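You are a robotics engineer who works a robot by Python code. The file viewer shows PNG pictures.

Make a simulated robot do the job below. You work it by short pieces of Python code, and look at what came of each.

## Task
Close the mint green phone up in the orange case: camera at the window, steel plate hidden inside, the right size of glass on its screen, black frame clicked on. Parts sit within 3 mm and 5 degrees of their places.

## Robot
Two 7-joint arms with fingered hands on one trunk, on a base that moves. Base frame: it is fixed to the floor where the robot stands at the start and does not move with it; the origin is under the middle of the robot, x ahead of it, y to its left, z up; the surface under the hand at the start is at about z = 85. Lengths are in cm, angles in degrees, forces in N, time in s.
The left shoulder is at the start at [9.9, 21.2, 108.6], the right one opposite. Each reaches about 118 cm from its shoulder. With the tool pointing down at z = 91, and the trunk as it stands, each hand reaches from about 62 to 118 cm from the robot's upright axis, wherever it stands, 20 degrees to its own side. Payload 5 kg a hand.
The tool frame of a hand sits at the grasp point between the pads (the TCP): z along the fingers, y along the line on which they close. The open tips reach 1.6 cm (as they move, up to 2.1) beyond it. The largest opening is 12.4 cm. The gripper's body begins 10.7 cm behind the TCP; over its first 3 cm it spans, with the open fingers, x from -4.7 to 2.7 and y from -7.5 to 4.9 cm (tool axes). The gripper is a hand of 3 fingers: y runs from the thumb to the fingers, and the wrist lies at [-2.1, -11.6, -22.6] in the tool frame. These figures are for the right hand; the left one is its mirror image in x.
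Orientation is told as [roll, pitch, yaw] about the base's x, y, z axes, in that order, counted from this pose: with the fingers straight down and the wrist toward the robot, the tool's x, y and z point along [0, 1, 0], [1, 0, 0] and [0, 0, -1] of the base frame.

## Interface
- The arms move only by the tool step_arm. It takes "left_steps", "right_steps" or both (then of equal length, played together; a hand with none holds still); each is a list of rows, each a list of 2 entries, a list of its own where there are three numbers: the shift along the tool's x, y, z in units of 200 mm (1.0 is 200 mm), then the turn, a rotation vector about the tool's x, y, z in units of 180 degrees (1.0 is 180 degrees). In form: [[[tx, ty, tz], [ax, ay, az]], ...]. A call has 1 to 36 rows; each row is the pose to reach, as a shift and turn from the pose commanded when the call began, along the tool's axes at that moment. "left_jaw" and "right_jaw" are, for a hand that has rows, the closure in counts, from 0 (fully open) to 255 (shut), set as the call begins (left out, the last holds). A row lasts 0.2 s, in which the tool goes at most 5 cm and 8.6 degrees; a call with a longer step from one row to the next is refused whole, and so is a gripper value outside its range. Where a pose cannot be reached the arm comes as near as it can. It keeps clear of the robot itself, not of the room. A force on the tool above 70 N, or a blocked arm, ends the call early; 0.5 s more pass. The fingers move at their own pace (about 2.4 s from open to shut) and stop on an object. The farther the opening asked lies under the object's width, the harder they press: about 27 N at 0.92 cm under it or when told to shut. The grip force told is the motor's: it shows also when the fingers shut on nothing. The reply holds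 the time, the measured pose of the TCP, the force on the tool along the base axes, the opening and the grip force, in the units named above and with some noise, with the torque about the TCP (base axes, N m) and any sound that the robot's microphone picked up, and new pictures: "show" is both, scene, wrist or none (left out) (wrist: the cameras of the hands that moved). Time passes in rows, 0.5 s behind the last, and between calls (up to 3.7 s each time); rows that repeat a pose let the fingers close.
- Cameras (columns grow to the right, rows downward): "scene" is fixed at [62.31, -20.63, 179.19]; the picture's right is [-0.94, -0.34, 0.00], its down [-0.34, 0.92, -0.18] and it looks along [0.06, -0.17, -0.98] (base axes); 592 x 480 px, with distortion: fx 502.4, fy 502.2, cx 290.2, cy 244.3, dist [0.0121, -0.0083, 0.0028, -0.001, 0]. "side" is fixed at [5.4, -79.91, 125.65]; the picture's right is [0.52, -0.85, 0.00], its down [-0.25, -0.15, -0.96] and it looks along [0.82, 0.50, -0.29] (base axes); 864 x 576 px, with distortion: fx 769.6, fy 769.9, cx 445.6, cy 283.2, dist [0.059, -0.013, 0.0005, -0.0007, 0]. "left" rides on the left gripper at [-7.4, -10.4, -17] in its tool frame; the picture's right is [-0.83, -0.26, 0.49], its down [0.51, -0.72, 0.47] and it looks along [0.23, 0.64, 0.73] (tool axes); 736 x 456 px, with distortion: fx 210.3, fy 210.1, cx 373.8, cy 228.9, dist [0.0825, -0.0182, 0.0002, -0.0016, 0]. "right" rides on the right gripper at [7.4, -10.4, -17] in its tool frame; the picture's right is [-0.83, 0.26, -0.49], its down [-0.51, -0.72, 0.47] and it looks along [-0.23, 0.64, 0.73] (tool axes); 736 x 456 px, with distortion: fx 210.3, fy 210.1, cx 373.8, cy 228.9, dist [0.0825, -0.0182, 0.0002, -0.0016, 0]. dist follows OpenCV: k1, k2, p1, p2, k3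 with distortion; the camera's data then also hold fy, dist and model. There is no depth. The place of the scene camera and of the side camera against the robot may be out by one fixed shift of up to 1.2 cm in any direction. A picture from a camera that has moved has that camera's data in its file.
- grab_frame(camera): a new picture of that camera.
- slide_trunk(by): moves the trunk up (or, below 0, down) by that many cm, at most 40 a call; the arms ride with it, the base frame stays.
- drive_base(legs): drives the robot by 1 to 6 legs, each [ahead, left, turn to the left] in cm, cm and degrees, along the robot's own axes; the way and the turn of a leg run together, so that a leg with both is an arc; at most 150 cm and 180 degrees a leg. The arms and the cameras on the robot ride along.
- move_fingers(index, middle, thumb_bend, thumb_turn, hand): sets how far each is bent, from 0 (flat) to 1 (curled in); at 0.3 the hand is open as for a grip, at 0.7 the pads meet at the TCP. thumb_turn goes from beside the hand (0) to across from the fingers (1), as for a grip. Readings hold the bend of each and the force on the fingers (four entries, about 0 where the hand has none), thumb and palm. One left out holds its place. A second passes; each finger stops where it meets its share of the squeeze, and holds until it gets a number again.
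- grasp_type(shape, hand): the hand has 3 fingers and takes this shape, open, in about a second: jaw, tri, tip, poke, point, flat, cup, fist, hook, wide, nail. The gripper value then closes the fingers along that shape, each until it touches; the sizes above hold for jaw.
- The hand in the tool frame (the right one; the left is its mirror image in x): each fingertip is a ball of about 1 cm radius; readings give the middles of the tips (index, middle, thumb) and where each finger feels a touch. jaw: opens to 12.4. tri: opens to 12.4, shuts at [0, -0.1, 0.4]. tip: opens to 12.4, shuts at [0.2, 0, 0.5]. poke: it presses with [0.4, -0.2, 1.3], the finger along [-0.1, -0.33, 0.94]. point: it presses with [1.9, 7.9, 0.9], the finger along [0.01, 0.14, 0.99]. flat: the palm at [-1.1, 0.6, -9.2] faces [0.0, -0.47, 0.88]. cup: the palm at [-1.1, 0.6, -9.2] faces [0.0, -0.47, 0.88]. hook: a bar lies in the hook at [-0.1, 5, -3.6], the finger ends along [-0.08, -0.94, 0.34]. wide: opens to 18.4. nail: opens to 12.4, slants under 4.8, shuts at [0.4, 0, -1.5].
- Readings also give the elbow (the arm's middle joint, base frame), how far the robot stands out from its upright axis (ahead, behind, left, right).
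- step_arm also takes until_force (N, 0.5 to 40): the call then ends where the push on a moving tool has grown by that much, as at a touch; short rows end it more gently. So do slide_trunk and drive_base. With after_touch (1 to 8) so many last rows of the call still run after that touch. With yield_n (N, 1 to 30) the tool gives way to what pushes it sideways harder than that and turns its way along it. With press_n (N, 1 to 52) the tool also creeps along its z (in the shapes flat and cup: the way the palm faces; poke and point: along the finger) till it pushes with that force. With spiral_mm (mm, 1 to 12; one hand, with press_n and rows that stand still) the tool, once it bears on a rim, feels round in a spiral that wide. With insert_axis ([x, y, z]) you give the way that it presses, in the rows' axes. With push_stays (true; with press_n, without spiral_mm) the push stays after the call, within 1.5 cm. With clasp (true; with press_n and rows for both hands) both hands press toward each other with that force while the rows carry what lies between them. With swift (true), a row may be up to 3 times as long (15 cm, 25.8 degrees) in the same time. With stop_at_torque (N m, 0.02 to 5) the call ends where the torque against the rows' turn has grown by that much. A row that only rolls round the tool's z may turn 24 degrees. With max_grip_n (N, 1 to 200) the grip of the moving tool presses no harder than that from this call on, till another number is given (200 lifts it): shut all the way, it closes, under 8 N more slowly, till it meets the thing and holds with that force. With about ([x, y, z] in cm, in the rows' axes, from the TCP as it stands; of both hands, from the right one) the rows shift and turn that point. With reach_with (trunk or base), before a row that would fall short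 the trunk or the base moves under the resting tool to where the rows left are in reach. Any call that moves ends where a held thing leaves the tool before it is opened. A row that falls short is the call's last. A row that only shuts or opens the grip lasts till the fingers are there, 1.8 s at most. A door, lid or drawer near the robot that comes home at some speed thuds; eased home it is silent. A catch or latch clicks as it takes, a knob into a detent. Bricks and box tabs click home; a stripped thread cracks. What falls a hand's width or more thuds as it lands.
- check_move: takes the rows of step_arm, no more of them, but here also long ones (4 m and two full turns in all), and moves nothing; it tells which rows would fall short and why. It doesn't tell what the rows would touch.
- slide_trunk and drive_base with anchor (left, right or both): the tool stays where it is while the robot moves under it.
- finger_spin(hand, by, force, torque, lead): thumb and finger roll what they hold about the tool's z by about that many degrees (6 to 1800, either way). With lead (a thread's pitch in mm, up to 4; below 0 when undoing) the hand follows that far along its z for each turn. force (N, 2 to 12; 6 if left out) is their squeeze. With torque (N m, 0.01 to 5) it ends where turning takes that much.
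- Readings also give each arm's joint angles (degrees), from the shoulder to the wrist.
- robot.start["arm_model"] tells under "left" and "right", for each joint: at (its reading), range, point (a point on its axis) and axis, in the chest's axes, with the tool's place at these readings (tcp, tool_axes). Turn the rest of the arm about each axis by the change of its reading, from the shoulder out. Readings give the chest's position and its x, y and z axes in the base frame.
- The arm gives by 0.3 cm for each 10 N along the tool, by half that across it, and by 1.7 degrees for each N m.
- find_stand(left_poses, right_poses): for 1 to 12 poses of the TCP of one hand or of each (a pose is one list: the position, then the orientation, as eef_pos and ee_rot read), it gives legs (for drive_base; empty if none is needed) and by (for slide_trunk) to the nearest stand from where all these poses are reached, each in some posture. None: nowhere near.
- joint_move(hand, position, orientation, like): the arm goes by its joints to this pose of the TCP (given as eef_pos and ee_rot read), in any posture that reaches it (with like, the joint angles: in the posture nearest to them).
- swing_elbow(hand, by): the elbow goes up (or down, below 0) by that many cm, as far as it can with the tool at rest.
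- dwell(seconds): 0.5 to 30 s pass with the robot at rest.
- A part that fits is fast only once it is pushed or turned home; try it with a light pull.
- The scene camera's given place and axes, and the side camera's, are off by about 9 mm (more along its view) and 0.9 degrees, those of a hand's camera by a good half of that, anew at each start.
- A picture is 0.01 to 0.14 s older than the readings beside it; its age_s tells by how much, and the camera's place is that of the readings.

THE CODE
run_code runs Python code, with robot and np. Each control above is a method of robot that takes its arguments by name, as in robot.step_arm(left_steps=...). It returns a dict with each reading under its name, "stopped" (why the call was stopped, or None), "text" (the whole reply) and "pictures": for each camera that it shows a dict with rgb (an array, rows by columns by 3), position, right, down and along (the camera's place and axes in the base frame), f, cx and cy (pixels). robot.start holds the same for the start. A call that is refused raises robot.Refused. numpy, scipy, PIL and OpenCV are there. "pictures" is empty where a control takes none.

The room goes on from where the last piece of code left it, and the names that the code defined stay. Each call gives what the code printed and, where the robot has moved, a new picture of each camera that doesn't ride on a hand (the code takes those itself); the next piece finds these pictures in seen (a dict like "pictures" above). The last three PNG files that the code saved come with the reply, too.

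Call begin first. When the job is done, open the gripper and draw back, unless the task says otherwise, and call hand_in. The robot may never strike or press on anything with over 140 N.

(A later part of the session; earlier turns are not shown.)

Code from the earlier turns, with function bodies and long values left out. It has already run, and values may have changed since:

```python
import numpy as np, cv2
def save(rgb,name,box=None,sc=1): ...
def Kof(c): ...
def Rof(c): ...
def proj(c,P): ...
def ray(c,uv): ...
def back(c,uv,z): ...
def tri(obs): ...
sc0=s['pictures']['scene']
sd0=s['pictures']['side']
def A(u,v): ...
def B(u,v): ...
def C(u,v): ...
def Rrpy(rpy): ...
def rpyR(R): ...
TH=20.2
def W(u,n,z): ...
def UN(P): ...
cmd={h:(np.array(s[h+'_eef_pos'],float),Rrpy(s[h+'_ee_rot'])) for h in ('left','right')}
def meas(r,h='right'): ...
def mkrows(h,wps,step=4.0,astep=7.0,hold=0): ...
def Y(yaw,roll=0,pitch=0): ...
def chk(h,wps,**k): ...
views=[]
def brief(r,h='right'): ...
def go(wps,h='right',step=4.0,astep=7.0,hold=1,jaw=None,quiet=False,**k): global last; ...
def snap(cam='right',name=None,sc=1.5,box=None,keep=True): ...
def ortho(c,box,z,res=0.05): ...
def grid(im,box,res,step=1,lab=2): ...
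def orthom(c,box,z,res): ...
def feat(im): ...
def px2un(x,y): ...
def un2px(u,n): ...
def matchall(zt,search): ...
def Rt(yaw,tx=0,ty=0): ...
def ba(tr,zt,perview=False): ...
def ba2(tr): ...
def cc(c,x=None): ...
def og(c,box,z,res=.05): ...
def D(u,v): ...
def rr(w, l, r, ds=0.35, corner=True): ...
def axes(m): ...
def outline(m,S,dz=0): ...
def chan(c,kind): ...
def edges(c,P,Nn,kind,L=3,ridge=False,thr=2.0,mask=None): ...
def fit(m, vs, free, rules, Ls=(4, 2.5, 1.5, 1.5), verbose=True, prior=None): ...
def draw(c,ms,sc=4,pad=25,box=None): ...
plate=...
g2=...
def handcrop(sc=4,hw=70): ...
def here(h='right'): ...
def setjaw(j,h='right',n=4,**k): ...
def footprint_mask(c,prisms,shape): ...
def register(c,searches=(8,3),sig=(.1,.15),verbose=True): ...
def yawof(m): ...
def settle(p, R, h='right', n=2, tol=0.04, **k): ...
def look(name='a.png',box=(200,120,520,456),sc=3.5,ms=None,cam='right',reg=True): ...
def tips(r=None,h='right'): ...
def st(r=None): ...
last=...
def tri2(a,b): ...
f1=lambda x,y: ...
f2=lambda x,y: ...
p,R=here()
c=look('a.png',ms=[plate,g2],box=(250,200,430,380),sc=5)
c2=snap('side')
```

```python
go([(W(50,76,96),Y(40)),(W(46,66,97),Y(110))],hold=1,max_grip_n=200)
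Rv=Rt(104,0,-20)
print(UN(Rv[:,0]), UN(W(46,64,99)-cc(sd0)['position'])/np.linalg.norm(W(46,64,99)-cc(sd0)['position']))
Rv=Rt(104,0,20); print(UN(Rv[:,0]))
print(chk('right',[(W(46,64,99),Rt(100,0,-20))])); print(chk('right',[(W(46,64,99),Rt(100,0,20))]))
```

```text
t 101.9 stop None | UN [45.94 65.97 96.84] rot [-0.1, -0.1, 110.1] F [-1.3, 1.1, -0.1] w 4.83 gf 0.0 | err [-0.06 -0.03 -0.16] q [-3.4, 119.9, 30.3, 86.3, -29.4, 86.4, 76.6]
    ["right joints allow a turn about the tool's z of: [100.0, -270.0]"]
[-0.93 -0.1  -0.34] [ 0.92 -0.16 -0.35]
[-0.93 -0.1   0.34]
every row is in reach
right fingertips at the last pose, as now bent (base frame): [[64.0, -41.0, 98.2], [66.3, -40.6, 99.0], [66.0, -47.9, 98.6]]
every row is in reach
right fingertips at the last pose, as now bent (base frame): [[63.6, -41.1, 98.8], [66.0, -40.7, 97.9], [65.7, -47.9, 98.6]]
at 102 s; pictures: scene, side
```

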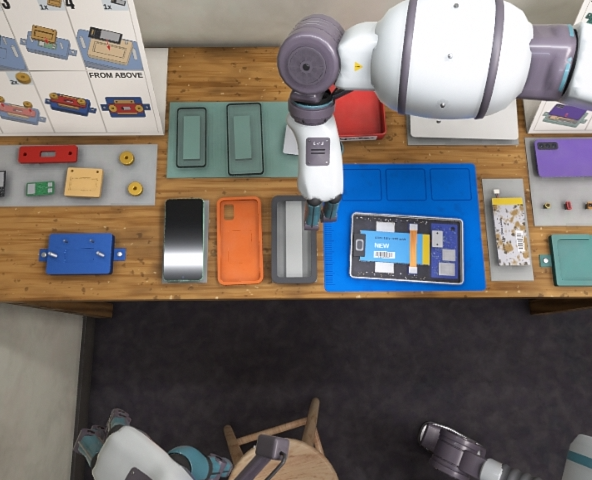

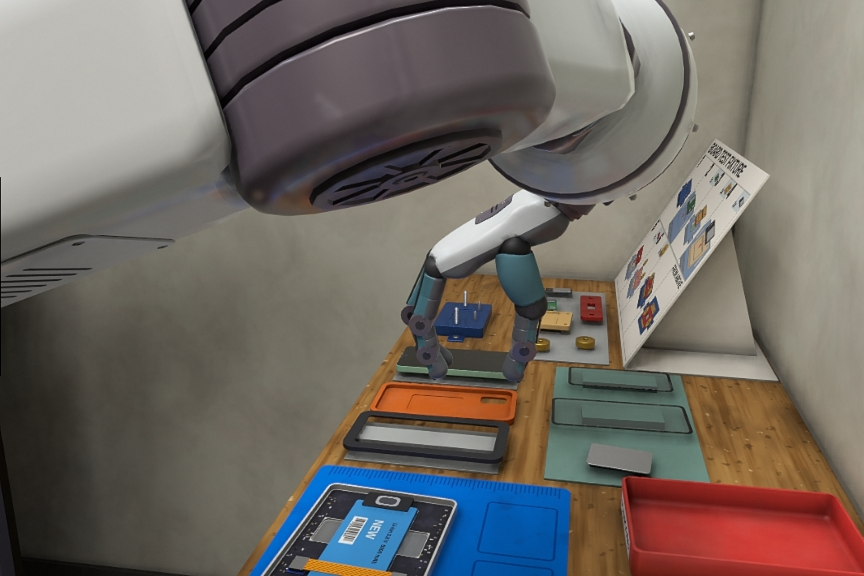

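```python
pv=W(38,65,96); Rv=Rt(121,0,26); print(UN(Rv[:,0]),UN(pv-cc(sd0)['position'])/np.linalg.norm(pv-cc(sd0)['position']),UN(pv+Rv@np.array([-2.1,-11.6,-22.6])))
t=chk('right',[(pv,Rv)]); print(t); assert t.startswith('every')
go((pv,Rv),hold=2)
def profile(x=0.1,yr=(-6.5,6.5),zr=(-3.5,2.2),res=0.018,lab=''):
    cs=[snap('side',keep=False) for _ in range(3)]; c=cs[0]; img=np.mean([k['rgb'] for k in cs],0).astype(np.float32)
    p,R=meas(last); ys=np.arange(yr[1],yr[0],-res); zs=np.arange(zr[0],zr[1],res); yy,zz=np.meshgrid(ys,zs)
    P=p+np.stack([np.full_like(yy,x),yy,zz],-1)@R.T; q=proj(cc({**c,'e':sd0['e']}),P.reshape(-1,3)).reshape(yy.shape+(2,)).astype(np.float32)
    im=np.clip(255*(np.clip(cv2.remap(img,q[...,0],q[...,1],cv2.INTER_CUBIC),0,255)/200)**.75,0,255).astype(np.uint8)
    for y in range(int(yr[0]),int(yr[1])+1):
        for z in range(int(zr[0]),int(zr[1])+1): cv2.circle(im,(int((yr[1]-y)/res),int((z-zr[0])/res)),2 if y==0 or z==0 else 1,(255,255,0),-1)
    for t in last['right_fingertips']: cv2.circle(im,(int((yr[1]-t[1])/res),int((t[2]-zr[0])/res)),3,(255,0,0),-1)
    cv2.putText(im,lab,(300,20),0,.7,(255,255,255),2); return im
robot.grasp_type(shape='nail',hand='right'); ims=[]
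for j in (90,110,125,135,145,165,190,215):
    setjaw(j,n=10); ims.append(profile(lab=str(j)))
save(np.vstack([np.hstack(ims[i:i+2]) for i in range(0,8,2)]),'a.png')
```

```text
[-0.88  0.17  0.44] [ 0.89 -0.16 -0.43] [ 51.76  74.18 115.39]
every row is in reach
right fingertips at the last pose, as now bent (base frame): [[55.4, -45.6, 95.9], [57.3, -44.4, 94.8], [59.8, -51.2, 95.6]]
t 103.4 stop None | UN [38.03 65.35 95.92] rot [25.9, 0.2, 120.8] F [-0.55, -0.04, 0.09] w 4.83 gf 0.0 | err [ 0.03  0.35 -0.08] q [-6.3, 126.9, 25.0, 87.2, -32.1, 103.9, 79.6]
    ["right joints allow a turn about the tool's z of: [100.0, -260.0]"]
90 w 8.09 gf 0.0 [[0.0, 4.89, 0.44], [-1.29, -0.42, -5.61], [-0.03, -5.13, 0.37]] [0.44, 0.93, 0.44, 0.99] [0.1, 0.1, 0.0, 0.1, 0.1, 0.1] None
110 w 7.08 gf 0.0 [[0.01, 4.36, 0.4], [-1.32, -0.42, -5.7], [0.07, -4.59, 0.28]] [0.48, 0.93, 0.5, 1.0] [0.1, 0.1, 0.0, 0.1, 0.0, 0.1] None
125 w 6.29 gf 0.1 [[-0.03, 4.1, -0.25], [-1.32, -0.42, -5.7], [0.05, -4.19, -0.45]] [0.52, 0.93, 0.46, 1.0] [0.1, 0.0, 0.0, 0.0, 0.0, 0.1] None
135 w 5.87 gf 0.0 [[0.07, 3.76, -0.62], [-1.32, -0.42, -5.7], [0.1, -4.1, -0.69]] [0.56, 0.93, 0.43, 1.0] [0.0, 0.0, 0.1, 0.0, 0.1, 0.0] None
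145 w 5.31 gf 0.0 [[0.24, 3.53, -1.02], [-1.32, -0.42, -5.7], [0.22, -3.74, -1.25]] [0.59, 0.93, 0.42, 1.0] [0.0, 0.0, 0.1, 0.1, 0.1, 0.0] None
165 w 4.35 gf 0.1 [[0.24, 3.23, -1.46], [-1.32, -0.42, -5.7], [0.3, -3.18, -1.53]] [0.66, 0.93, 0.48, 1.0] [0.0, 0.0, 0.1, 0.1, 0.1, 0.1] None
190 w 3.1 gf 0.0 [[0.46, 2.61, -1.42], [-1.32, -0.42, -5.7], [0.34, -2.55, -1.75]] [0.71, 0.93, 0.5, 1.0] [0.0, 0.1, 0.1, 0.0, 0.1, 0.0] None
215 w 1.92 gf 0.1 [[0.44, 1.83, -1.42], [-1.32, -0.42, -5.7], [0.33, -2.18, -1.72]] [0.72, 0.93, 0.5, 1.0] [0.0, 0.1, 0.0, 0.0, 0.1, 0.1] None
at 128 s; pictures: scene, side, a.png
```

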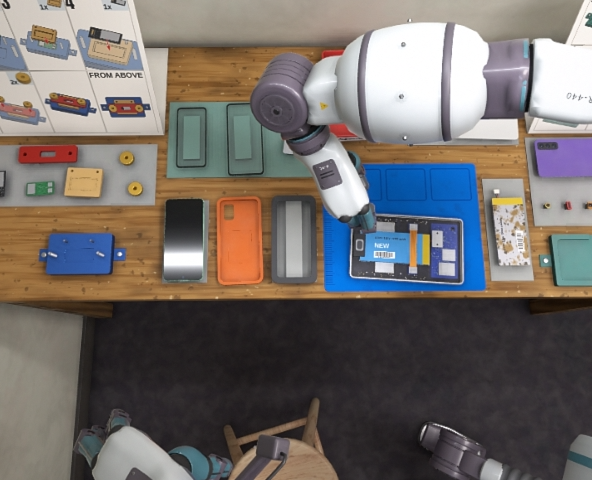

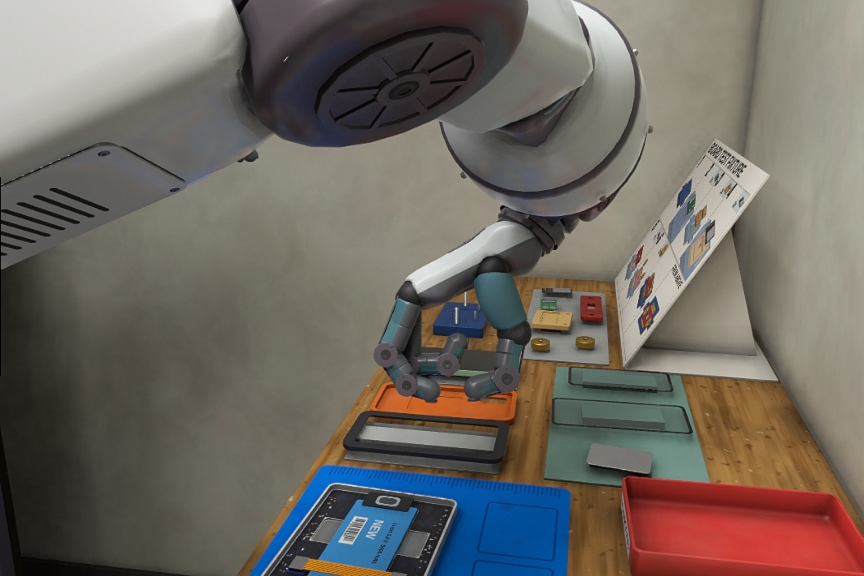

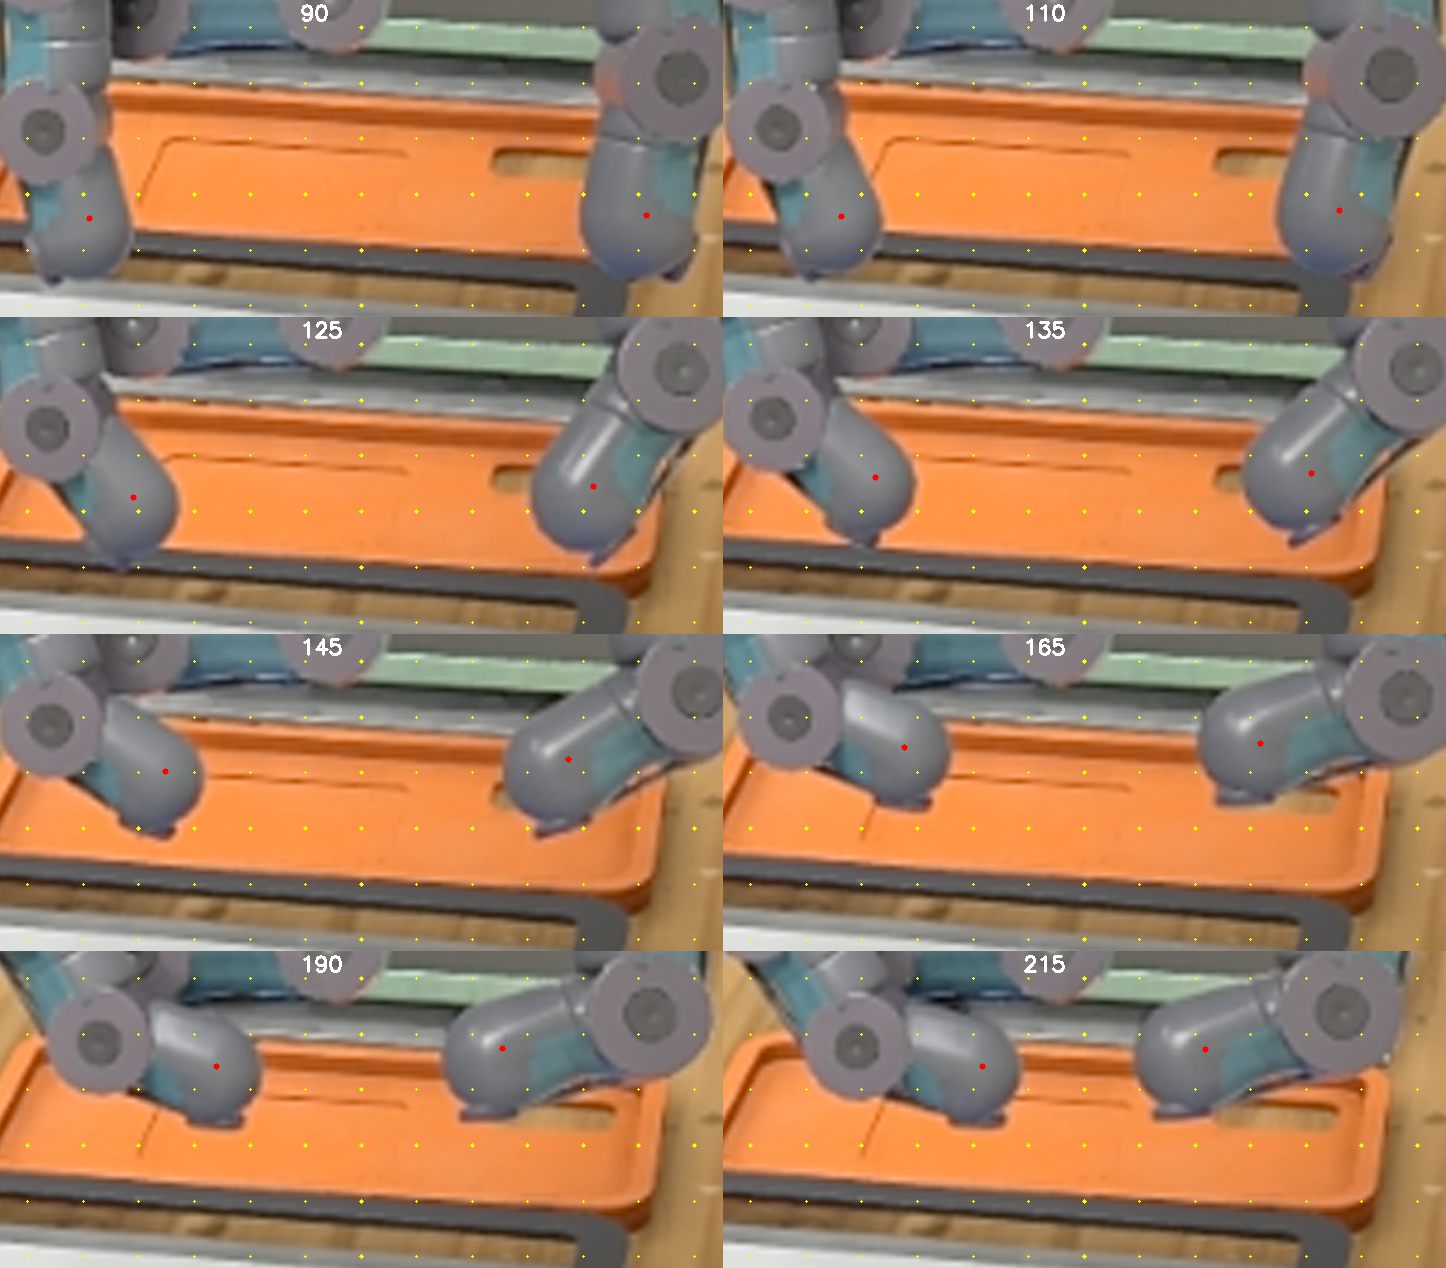

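```python
for v in views:
    if v['cam']=='side' and 'e' not in v: v['e']=sd0['e']
_snap=snap
def snap(cam='right',name=None,sc=1.5,box=None,keep=True):
    c=_snap(cam,name,sc,box,keep)
    if cam=='side': c['e']=sd0['e']
    if cam=='scene': c['e']=sc0['e']
    return c
setjaw(155,n=6); im=profile(lab='155'); save(im,'c.png')
vr=[v for v in views if v['cam']=='right']
bx=(38,54,74,88)
save(np.hstack([og(c,bx,87.7,.035) for c in (sc0,sd0,vr[11],vr[-1])]),'a.png')
go([(W(46,66,97),Y(100)),(W(52,78,96),Y(40)),(W(52,86,93),Y(15))],hold=2)
c=snap(); register(c); c2=snap('side')
pl2=fit({**plate,'u':50.0,'n':80.3,'th':7.5},[c,c2,vr[-1]],['u','n','th'],[dict(kind='red',side='all',thr=4)])
save(draw(c,[pl2],4,pad=70),'b.png')
```

```text
155 w 4.86 gf 0.1 [[0.27, 3.35, -1.37], [-1.32, -0.42, -5.7], [0.32, -3.59, -1.63]] [0.64, 0.93, 0.44, 1.0] [0.0, 0.1, 0.0, 0.0, 0.0, 0.0] None
t 134.3 stop None | UN [51.87 86.33 92.99] rot [-0.1, 0.1, 15.0] F [0.08, -0.85, 0.31] w 4.86 gf 0.0 | err [-0.13  0.33 -0.01] q [5.1, 122.3, 6.5, 80.4, -35.8, 36.1, 147.1]
    ["right joints allow a turn about the tool's z of: [30.0, -100.0]"]
reg n 67 med 0.18 e [-0.04  0.04 -0.04 -0.15  0.11 -0.15] tcp [51.85 86.24 92.98] dtcp [-0.02 -0.09 -0.01] rot [ 0.12 -0.   15.02]
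{'u': 49.993, 'n': 80.302, 'z': 86.268, 'th': 6.974, 'w': 4.395, 'l': 6.166, 'r': 0.4} n 147 med 0.15
at 134 s; pictures: scene, side, c.png, a.png, b.png
```

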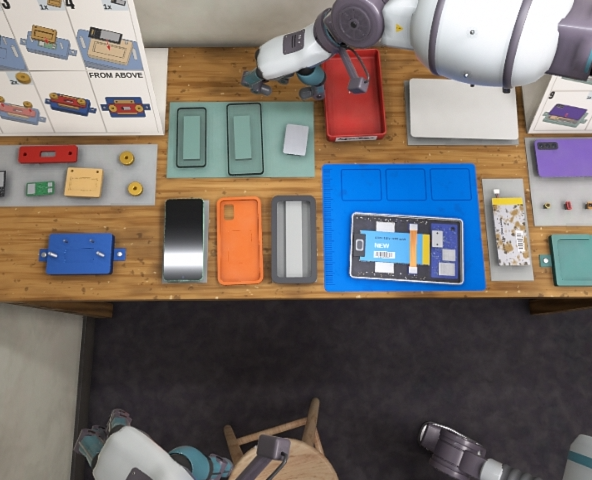

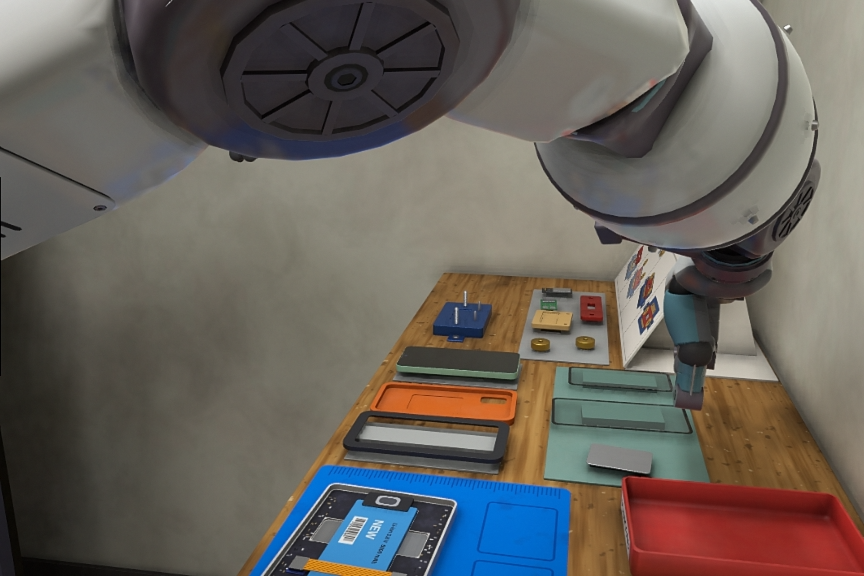

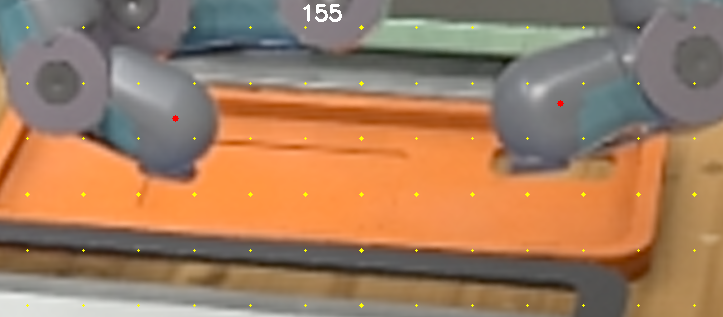

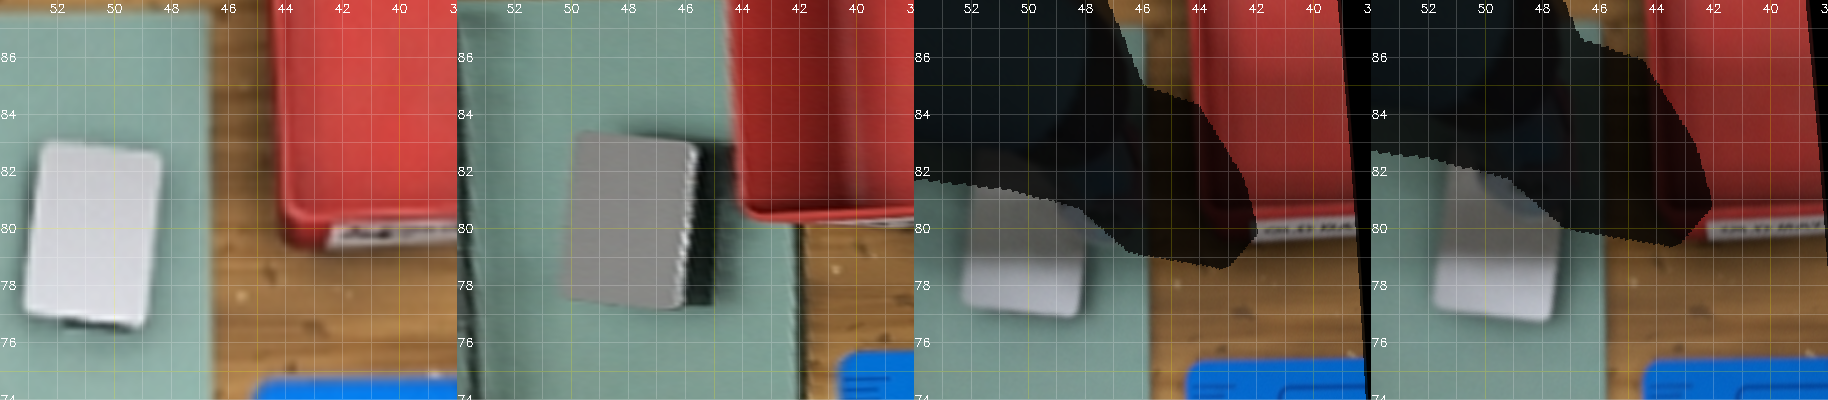

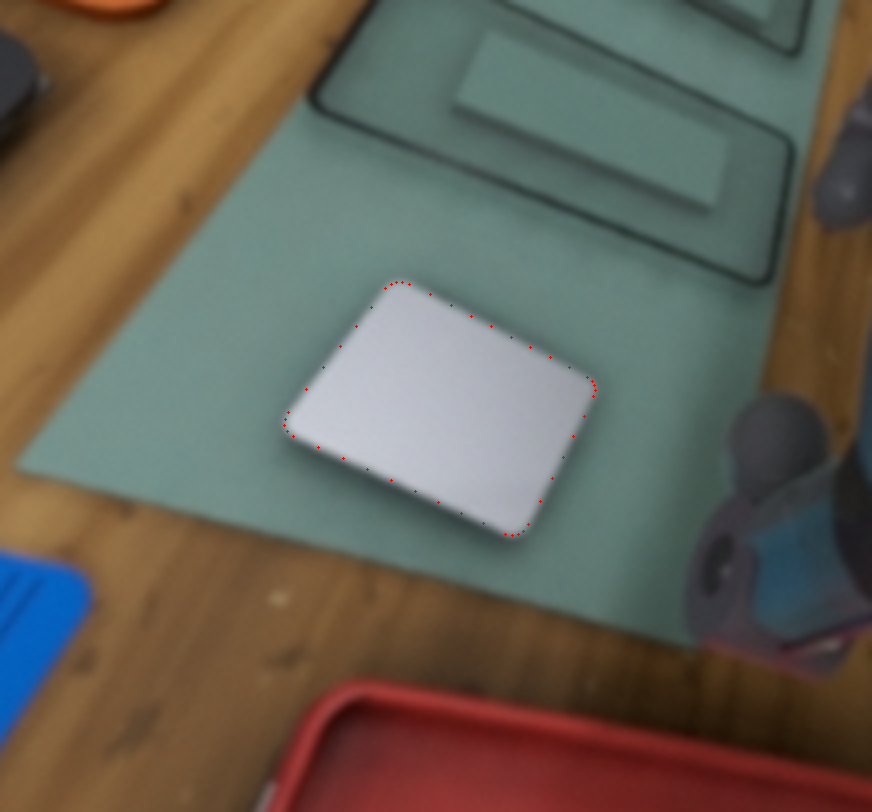

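```python
robot.grasp_type(shape='jaw',hand='right'); setjaw(148,n=8)
R1=Y(yawof(pl2))
go((W(49.99,80.15,89.5),R1),hold=2)
go((W(49.99,80.15,87.05),R1),hold=2,step=0.5,until_force=5); st(); print(tips())
setjaw(163,n=4,max_grip_n=2); st()
go((W(50.75,80.15,87.05),Y(TH-12)),hold=2,step=0.15,astep=1); st()
setjaw(148,n=3)
go((W(50.75,80.15,91),Y(TH-12)),hold=1,step=1)
go((W(52,85,93),Y(15)),hold=2)
c=snap(); register(c); c2=snap('side')
pl2=fit({**plate,'u':50.7,'n':80.3,'th':11},[c,c2],['u','n','th'],[dict(kind='red',side='all',thr=4)])
save(draw(c,[pl2],4,pad=70),'a.png'); save(draw(c2,[pl2],5,box=(540,360,720,500)),'b.png')
```

```text
148 w 5.22 gf 0.0 [[0.77, 3.61, 0.49], [-1.48, 3.65, 0.53], [0.02, -3.73, 0.31]] [0.53, 0.53, 0.53, 1.0] [0.1, 0.0, 0.1, 0.0, 0.0, 0.1] None
t 139.9 stop None | UN [49.89 80.5  89.21] rot [-0.1, 0.1, 13.1] F [0.07, 0.24, -0.22] w 5.22 gf 0.1 | err [-0.1   0.35 -0.29] q [11.6, 124.6, -3.6, 93.5, -38.7, 25.3, 154.4]
    ["right joints allow a turn about the tool's z of: [20.0, -350.0]"]
t 141.4 stop None | UN [49.86 80.39 86.99] rot [-0.1, 0.1, 13.1] F [0.74, 0.32, 0.11] w 5.22 gf 0.1 | err [-0.13  0.24 -0.06] q [9.5, 124.2, -3.4, 93.8, -38.7, 23.1, 153.9]
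    ["right joints allow a turn about the tool's z of: [20.0, -350.0]"]
t 141.4 w 5.22 gf 0.1 tips [[0.77, 3.61, 0.49], [-1.48, 3.65, 0.53], [0.02, -3.73, 0.31]] touch None ff [0.1, 0.0, 0.0, 0.0, 0.0, 0.0] F [0.74, 0.32, 0.11] None
[[53.53 80.07 86.49]
 [53.3  82.31 86.46]
 [46.16 79.91 86.69]]
163 w 4.6 gf 0.1 [[0.87, 3.22, 0.51], [-1.51, 3.25, 0.4], [0.01, -3.24, 0.28]] [0.56, 0.56, 0.55, 1.0] [0.0, 0.1, 0.1, 0.0, 0.0, 0.0] None
t 143.2 w 4.6 gf 0.1 tips [[0.87, 3.22, 0.51], [-1.51, 3.25, 0.4], [0.01, -3.24, 0.28]] touch None ff [0.0, 0.1, 0.1, 0.0, 0.0, 0.0] F [-0.11, 0.01, -0.16] None
t 144.9 stop None | UN [50.76 80.23 86.99] rot [0.2, 0.1, 8.4] F [0.05, -0.14, 0.82] w 4.57 gf 0.0 | err [ 0.01  0.08 -0.06] q [8.0, 130.4, -7.4, 94.6, -28.8, 17.8, 152.6]
    ["right joints allow a turn about the tool's z of: [20.0, -350.0]"]
t 144.9 w 4.57 gf 0.0 tips [[0.87, 3.22, 0.51], [-1.51, 3.25, 0.4], [0.01, -3.24, 0.28]] touch None ff [0.2, 0.0, 0.1, 0.0, 0.1, 0.0] F [0.05, -0.14, 0.82] None
148 w 5.11 gf 0.0 [[0.83, 3.61, 0.43], [-1.56, 3.52, 0.47], [0.02, -3.71, 0.31]] [0.53, 0.54, 0.54, 1.0] [0.1, 0.0, 0.0, 0.0, 0.0, 0.0] None
t 147.5 stop None | UN [50.69 80.32 90.93] rot [0.2, 0.1, 8.4] F [0.2, 0.4, -0.2] w 5.12 gf 0.1 | err [-0.06  0.17 -0.07] q [11.6, 131.9, -8.5, 94.3, -27.5, 21.1, 152.6]
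    ["right joints allow a turn about the tool's z of: [20.0, -350.0]"]
t 148.7 stop None | UN [51.94 85.14 92.98] rot [0.0, 0.1, 14.8] F [-0.06, -0.16, 0.11] w 5.12 gf 0.1 | err [-0.06  0.14 -0.02] q [6.8, 125.8, 1.3, 82.4, -28.9, 33.3, 143.9]
    ["right joints allow a turn about the tool's z of: [30.0, -110.0]"]
reg n 64 med 0.2 e [ 0.01  0.01  0.   -0.09  0.13 -0.21] tcp [51.95 85.08 92.96] dtcp [ 0.01 -0.06 -0.02] rot [ 0.25  0.04 14.76]
{'u': 50.692, 'n': 80.318, 'z': 86.268, 'th': 9.787, 'w': 4.395, 'l': 6.166, 'r': 0.4} n 121 med 0.16
at 149 s; pictures: scene, side, a.png, b.png
```

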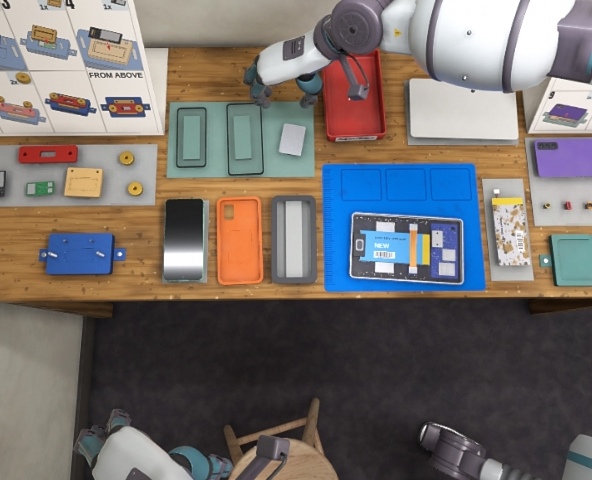

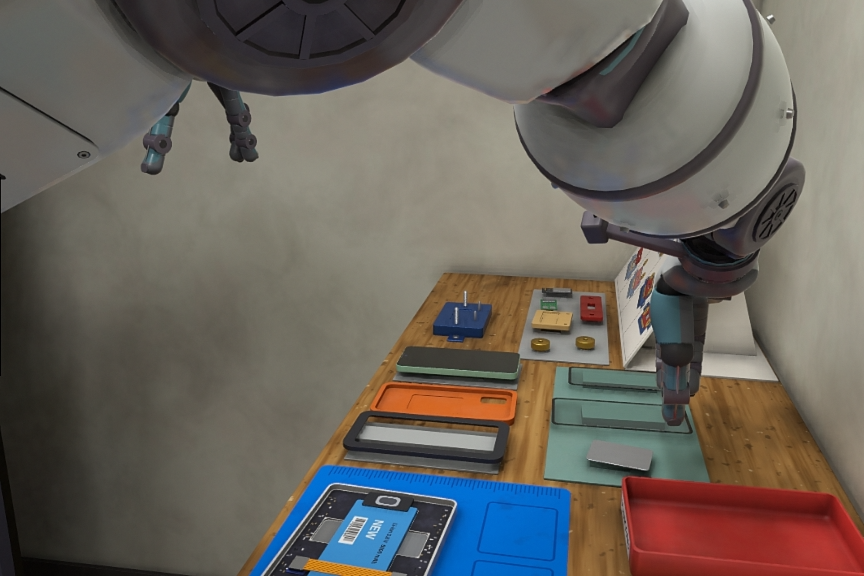

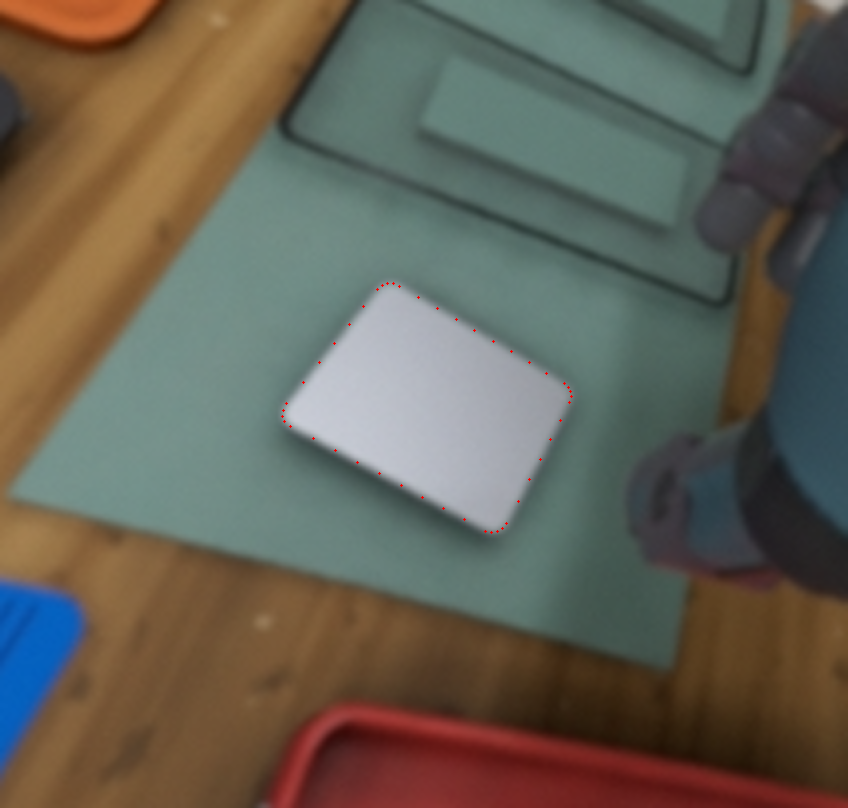

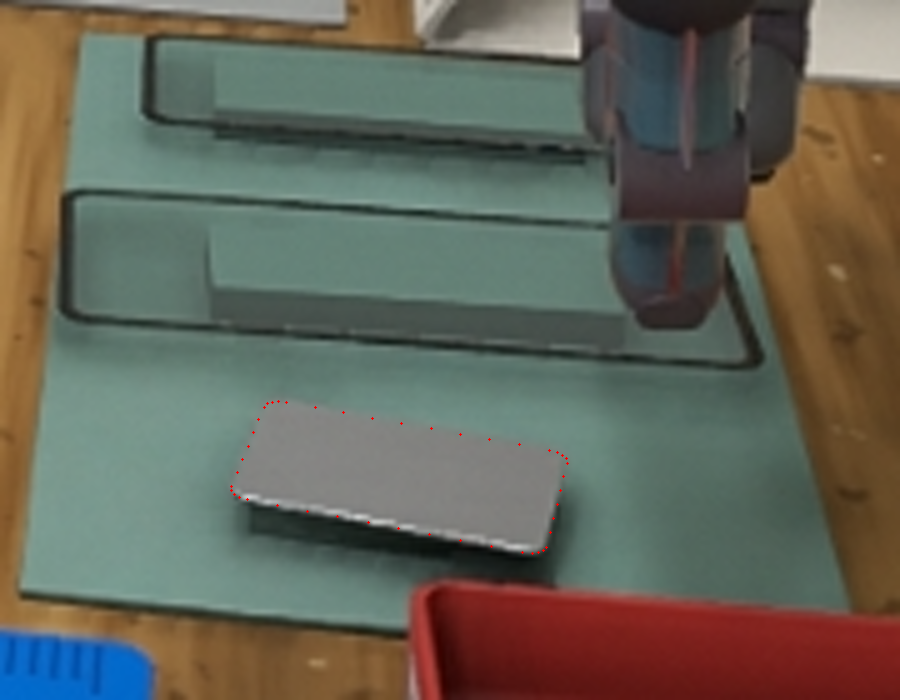

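```python
robot.grasp_type(shape='nail',hand='right'); setjaw(160,n=10,max_grip_n=200)
R1=Y(yawof(pl2)); pg=W(pl2['u'],pl2['n']-0.1,0)-R1@np.array([0.33,0.12,0])
go((pg+[0,0,89],R1),hold=2); cmd['right']=meas(last)
go((pg+[0,0,86.8],R1),hold=2,step=.5,until_force=5); cmd['right']=meas(last); print(UN(pg))
c=look('a.png',ms=[pl2],box=(280,180,460,360),sc=5)
go((pg+[0,0,85.5],R1),hold=2,step=.15,until_force=3); st()
c=look('b.png',ms=[pl2],box=(280,180,460,360),sc=5); c2=snap('side'); save(draw(c2,[pl2],5,box=(540,360,720,500)),'c.png')
```

```text
160 w 4.63 gf 0.0 [[0.35, 3.29, -1.34], [-1.3, -0.37, -5.64], [0.2, -3.44, -1.69]] [0.65, 0.93, 0.45, 1.0] [0.1, 0.0, 0.0, 0.0, 0.0, 0.0] None
t 155.1 stop None | UN [50.43 80.71 88.82] rot [0.0, 0.0, 10.4] F [-1.02, 0.3, -0.14] w 4.63 gf 0.0 | err [-0.08  0.19 -0.18] q [10.1, 129.1, -6.7, 93.5, -29.5, 21.5, 150.7]
    ["right joints allow a turn about the tool's z of: [20.0, -350.0]"]
t 156.7 stop None | UN [50.6  80.52 87.02] rot [0.0, 0.0, 10.5] F [0.3, 0.13, -0.16] w 4.63 gf 0.1 | err [0.08 0.   0.22] q [8.2, 128.8, -6.2, 93.6, -29.4, 19.8, 150.3]
    ["right joints allow a turn about the tool's z of: [20.0, -350.0]"]
[50.52 80.52  0.  ]
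reg n 55 med 0.21 e [ 0.13  0.04 -0.1  -0.14  0.16 -0.12] tcp [50.56 80.54 87.12] dtcp [-0.04  0.02  0.1 ] rot [ 0.23 -0.06 10.56]
t 159.5 stop None | UN [50.43 80.45 85.46] rot [0.0, 0.0, 10.5] F [0.02, 0.33, 0.11] w 4.61 gf 0.0 | err [-0.09 -0.07 -0.04] q [6.8, 128.3, -6.0, 93.8, -29.3, 18.5, 149.8]
    ["right joints allow a turn about the tool's z of: [20.0, -350.0]"]
t 159.5 w 4.61 gf 0.0 tips [[0.35, 3.29, -1.34], [-1.3, -0.37, -5.64], [0.3, -3.44, -1.7]] touch None ff [0.1, 0.0, 0.0, 0.1, 0.2, 0.1] F [0.02, 0.33, 0.11] None
reg n 50 med 0.24 e [-0.04 -0.04  0.01  0.    0.08 -0.11] tcp [50.46 80.38 85.44] dtcp [ 0.03 -0.08 -0.02] rot [ 0.13  0.01 10.45]
at 160 s; pictures: scene, side, a.png, b.png, c.png
```

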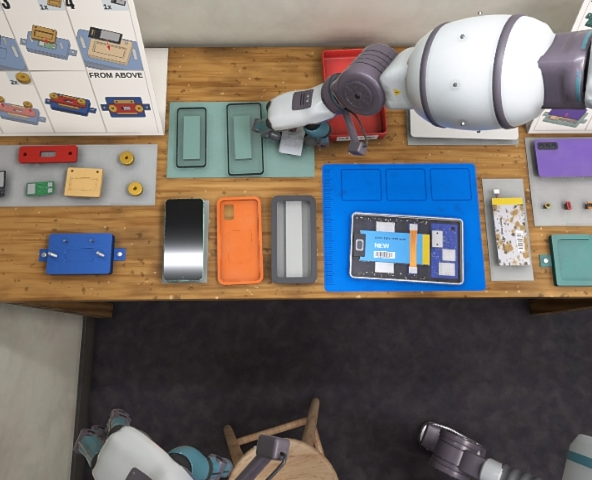

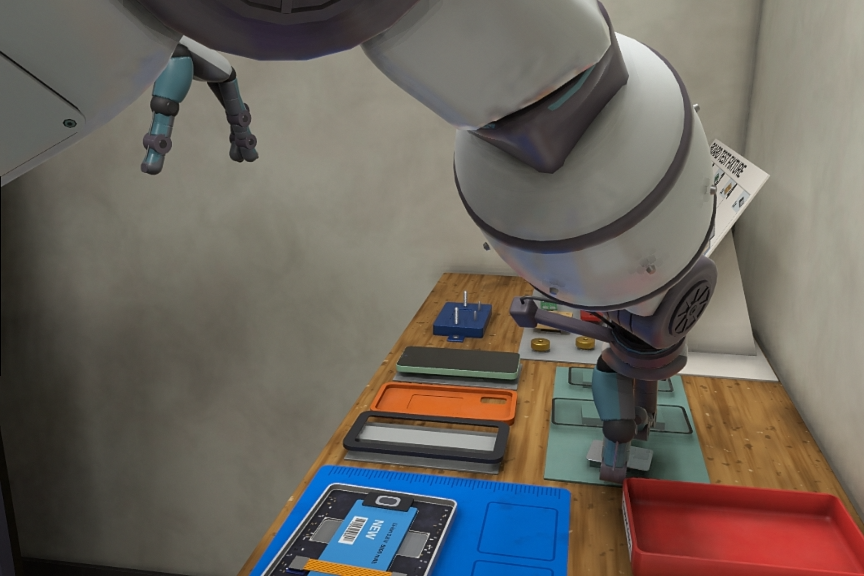

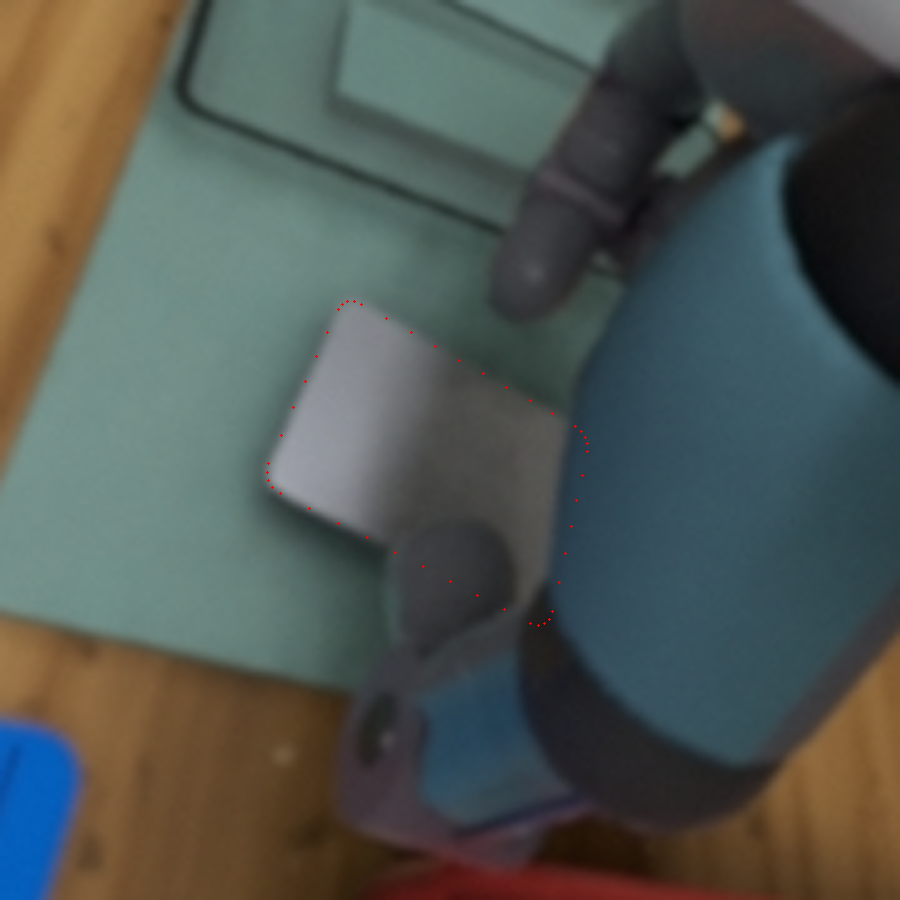

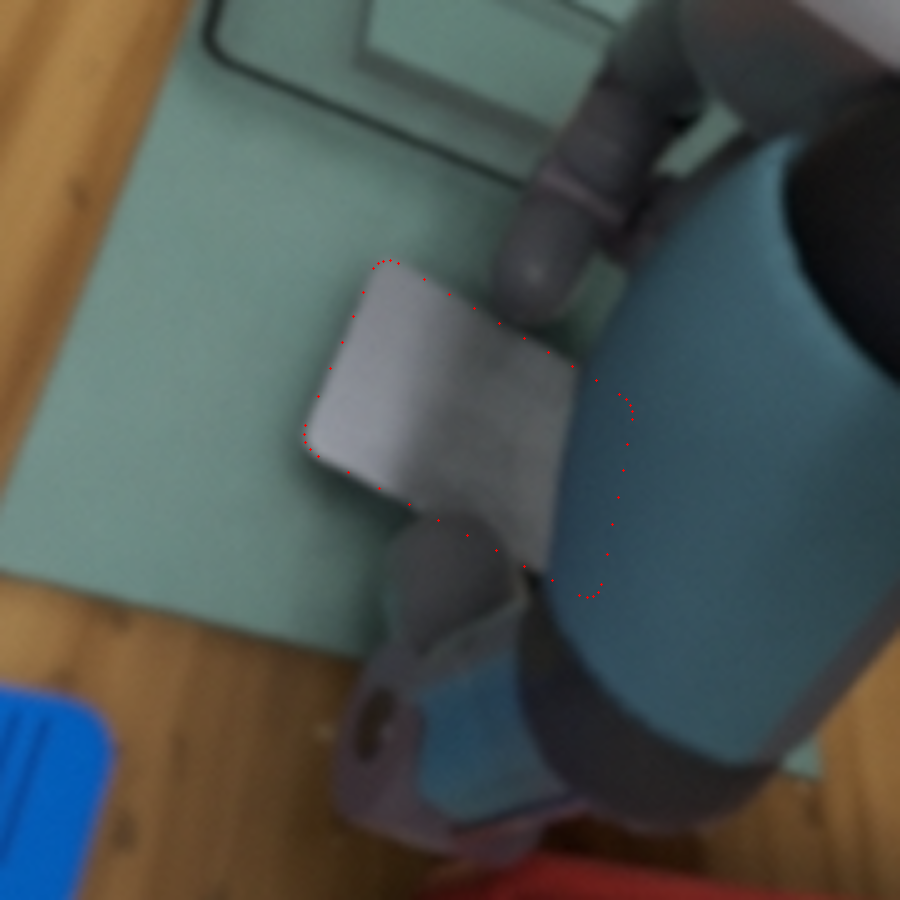

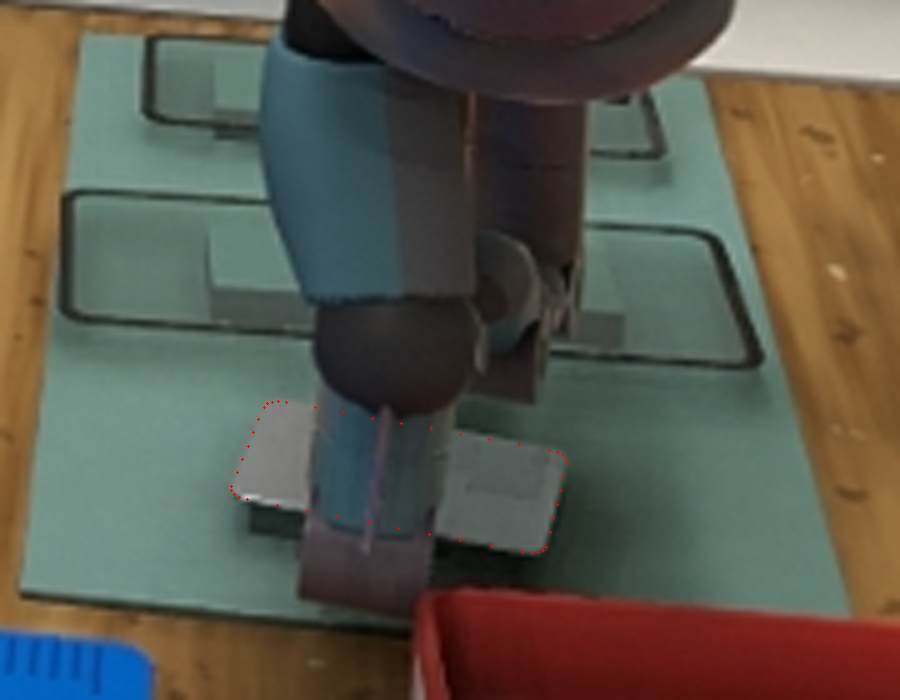

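```python
setjaw(215,n=10,max_grip_n=4); st()
last=robot.dwell(seconds=1); st()
c=look('b.png',ms=[pl2],box=(280,180,460,360),sc=5); c2=snap('side'); save(draw(c2,[pl2],5,box=(540,360,720,500)),'c.png')
```

```text
215 w 3.47 gf 4.0 [[0.36, 2.72, -1.46], [-1.25, -0.36, -6.55], [0.28, -2.94, -1.61]] [0.71, 0.98, 0.5, 1.0] [5.0, 0.1, 0.0, 0.1, 6.4, 0.1] None
t 162.3 w 3.47 gf 4.0 tips [[0.36, 2.72, -1.46], [-1.25, -0.36, -6.55], [0.28, -2.94, -1.61]] touch [[0.13, 2.03, -0.74], None, [0.68, -2.35, -0.66]] ff [5.0, 0.1, 0.0, 0.1, 6.4, 0.1] F [0.08, -0.31, 1.71] None
t 163.3 w 3.47 gf 3.9 tips [[0.36, 2.72, -1.46], [-1.25, -0.36, -6.55], [0.28, -2.94, -1.61]] touch [[0.17, 2.11, -0.72], None, [0.64, -2.22, -0.67]] ff [5.1, 0.0, 0.0, 0.0, 6.3, 0.0] F [-0.18, -0.36, 2.36] None
reg n 44 med 0.25 e [ 0.01 -0.04  0.09 -0.13 -0.17 -0.04] tcp [50.64 80.52 85.49] dtcp [0.13 0.06 0.  ] rot [-0.06 -0.2  10.45]
at 163 s; pictures: scene, side, b.png, c.png
```

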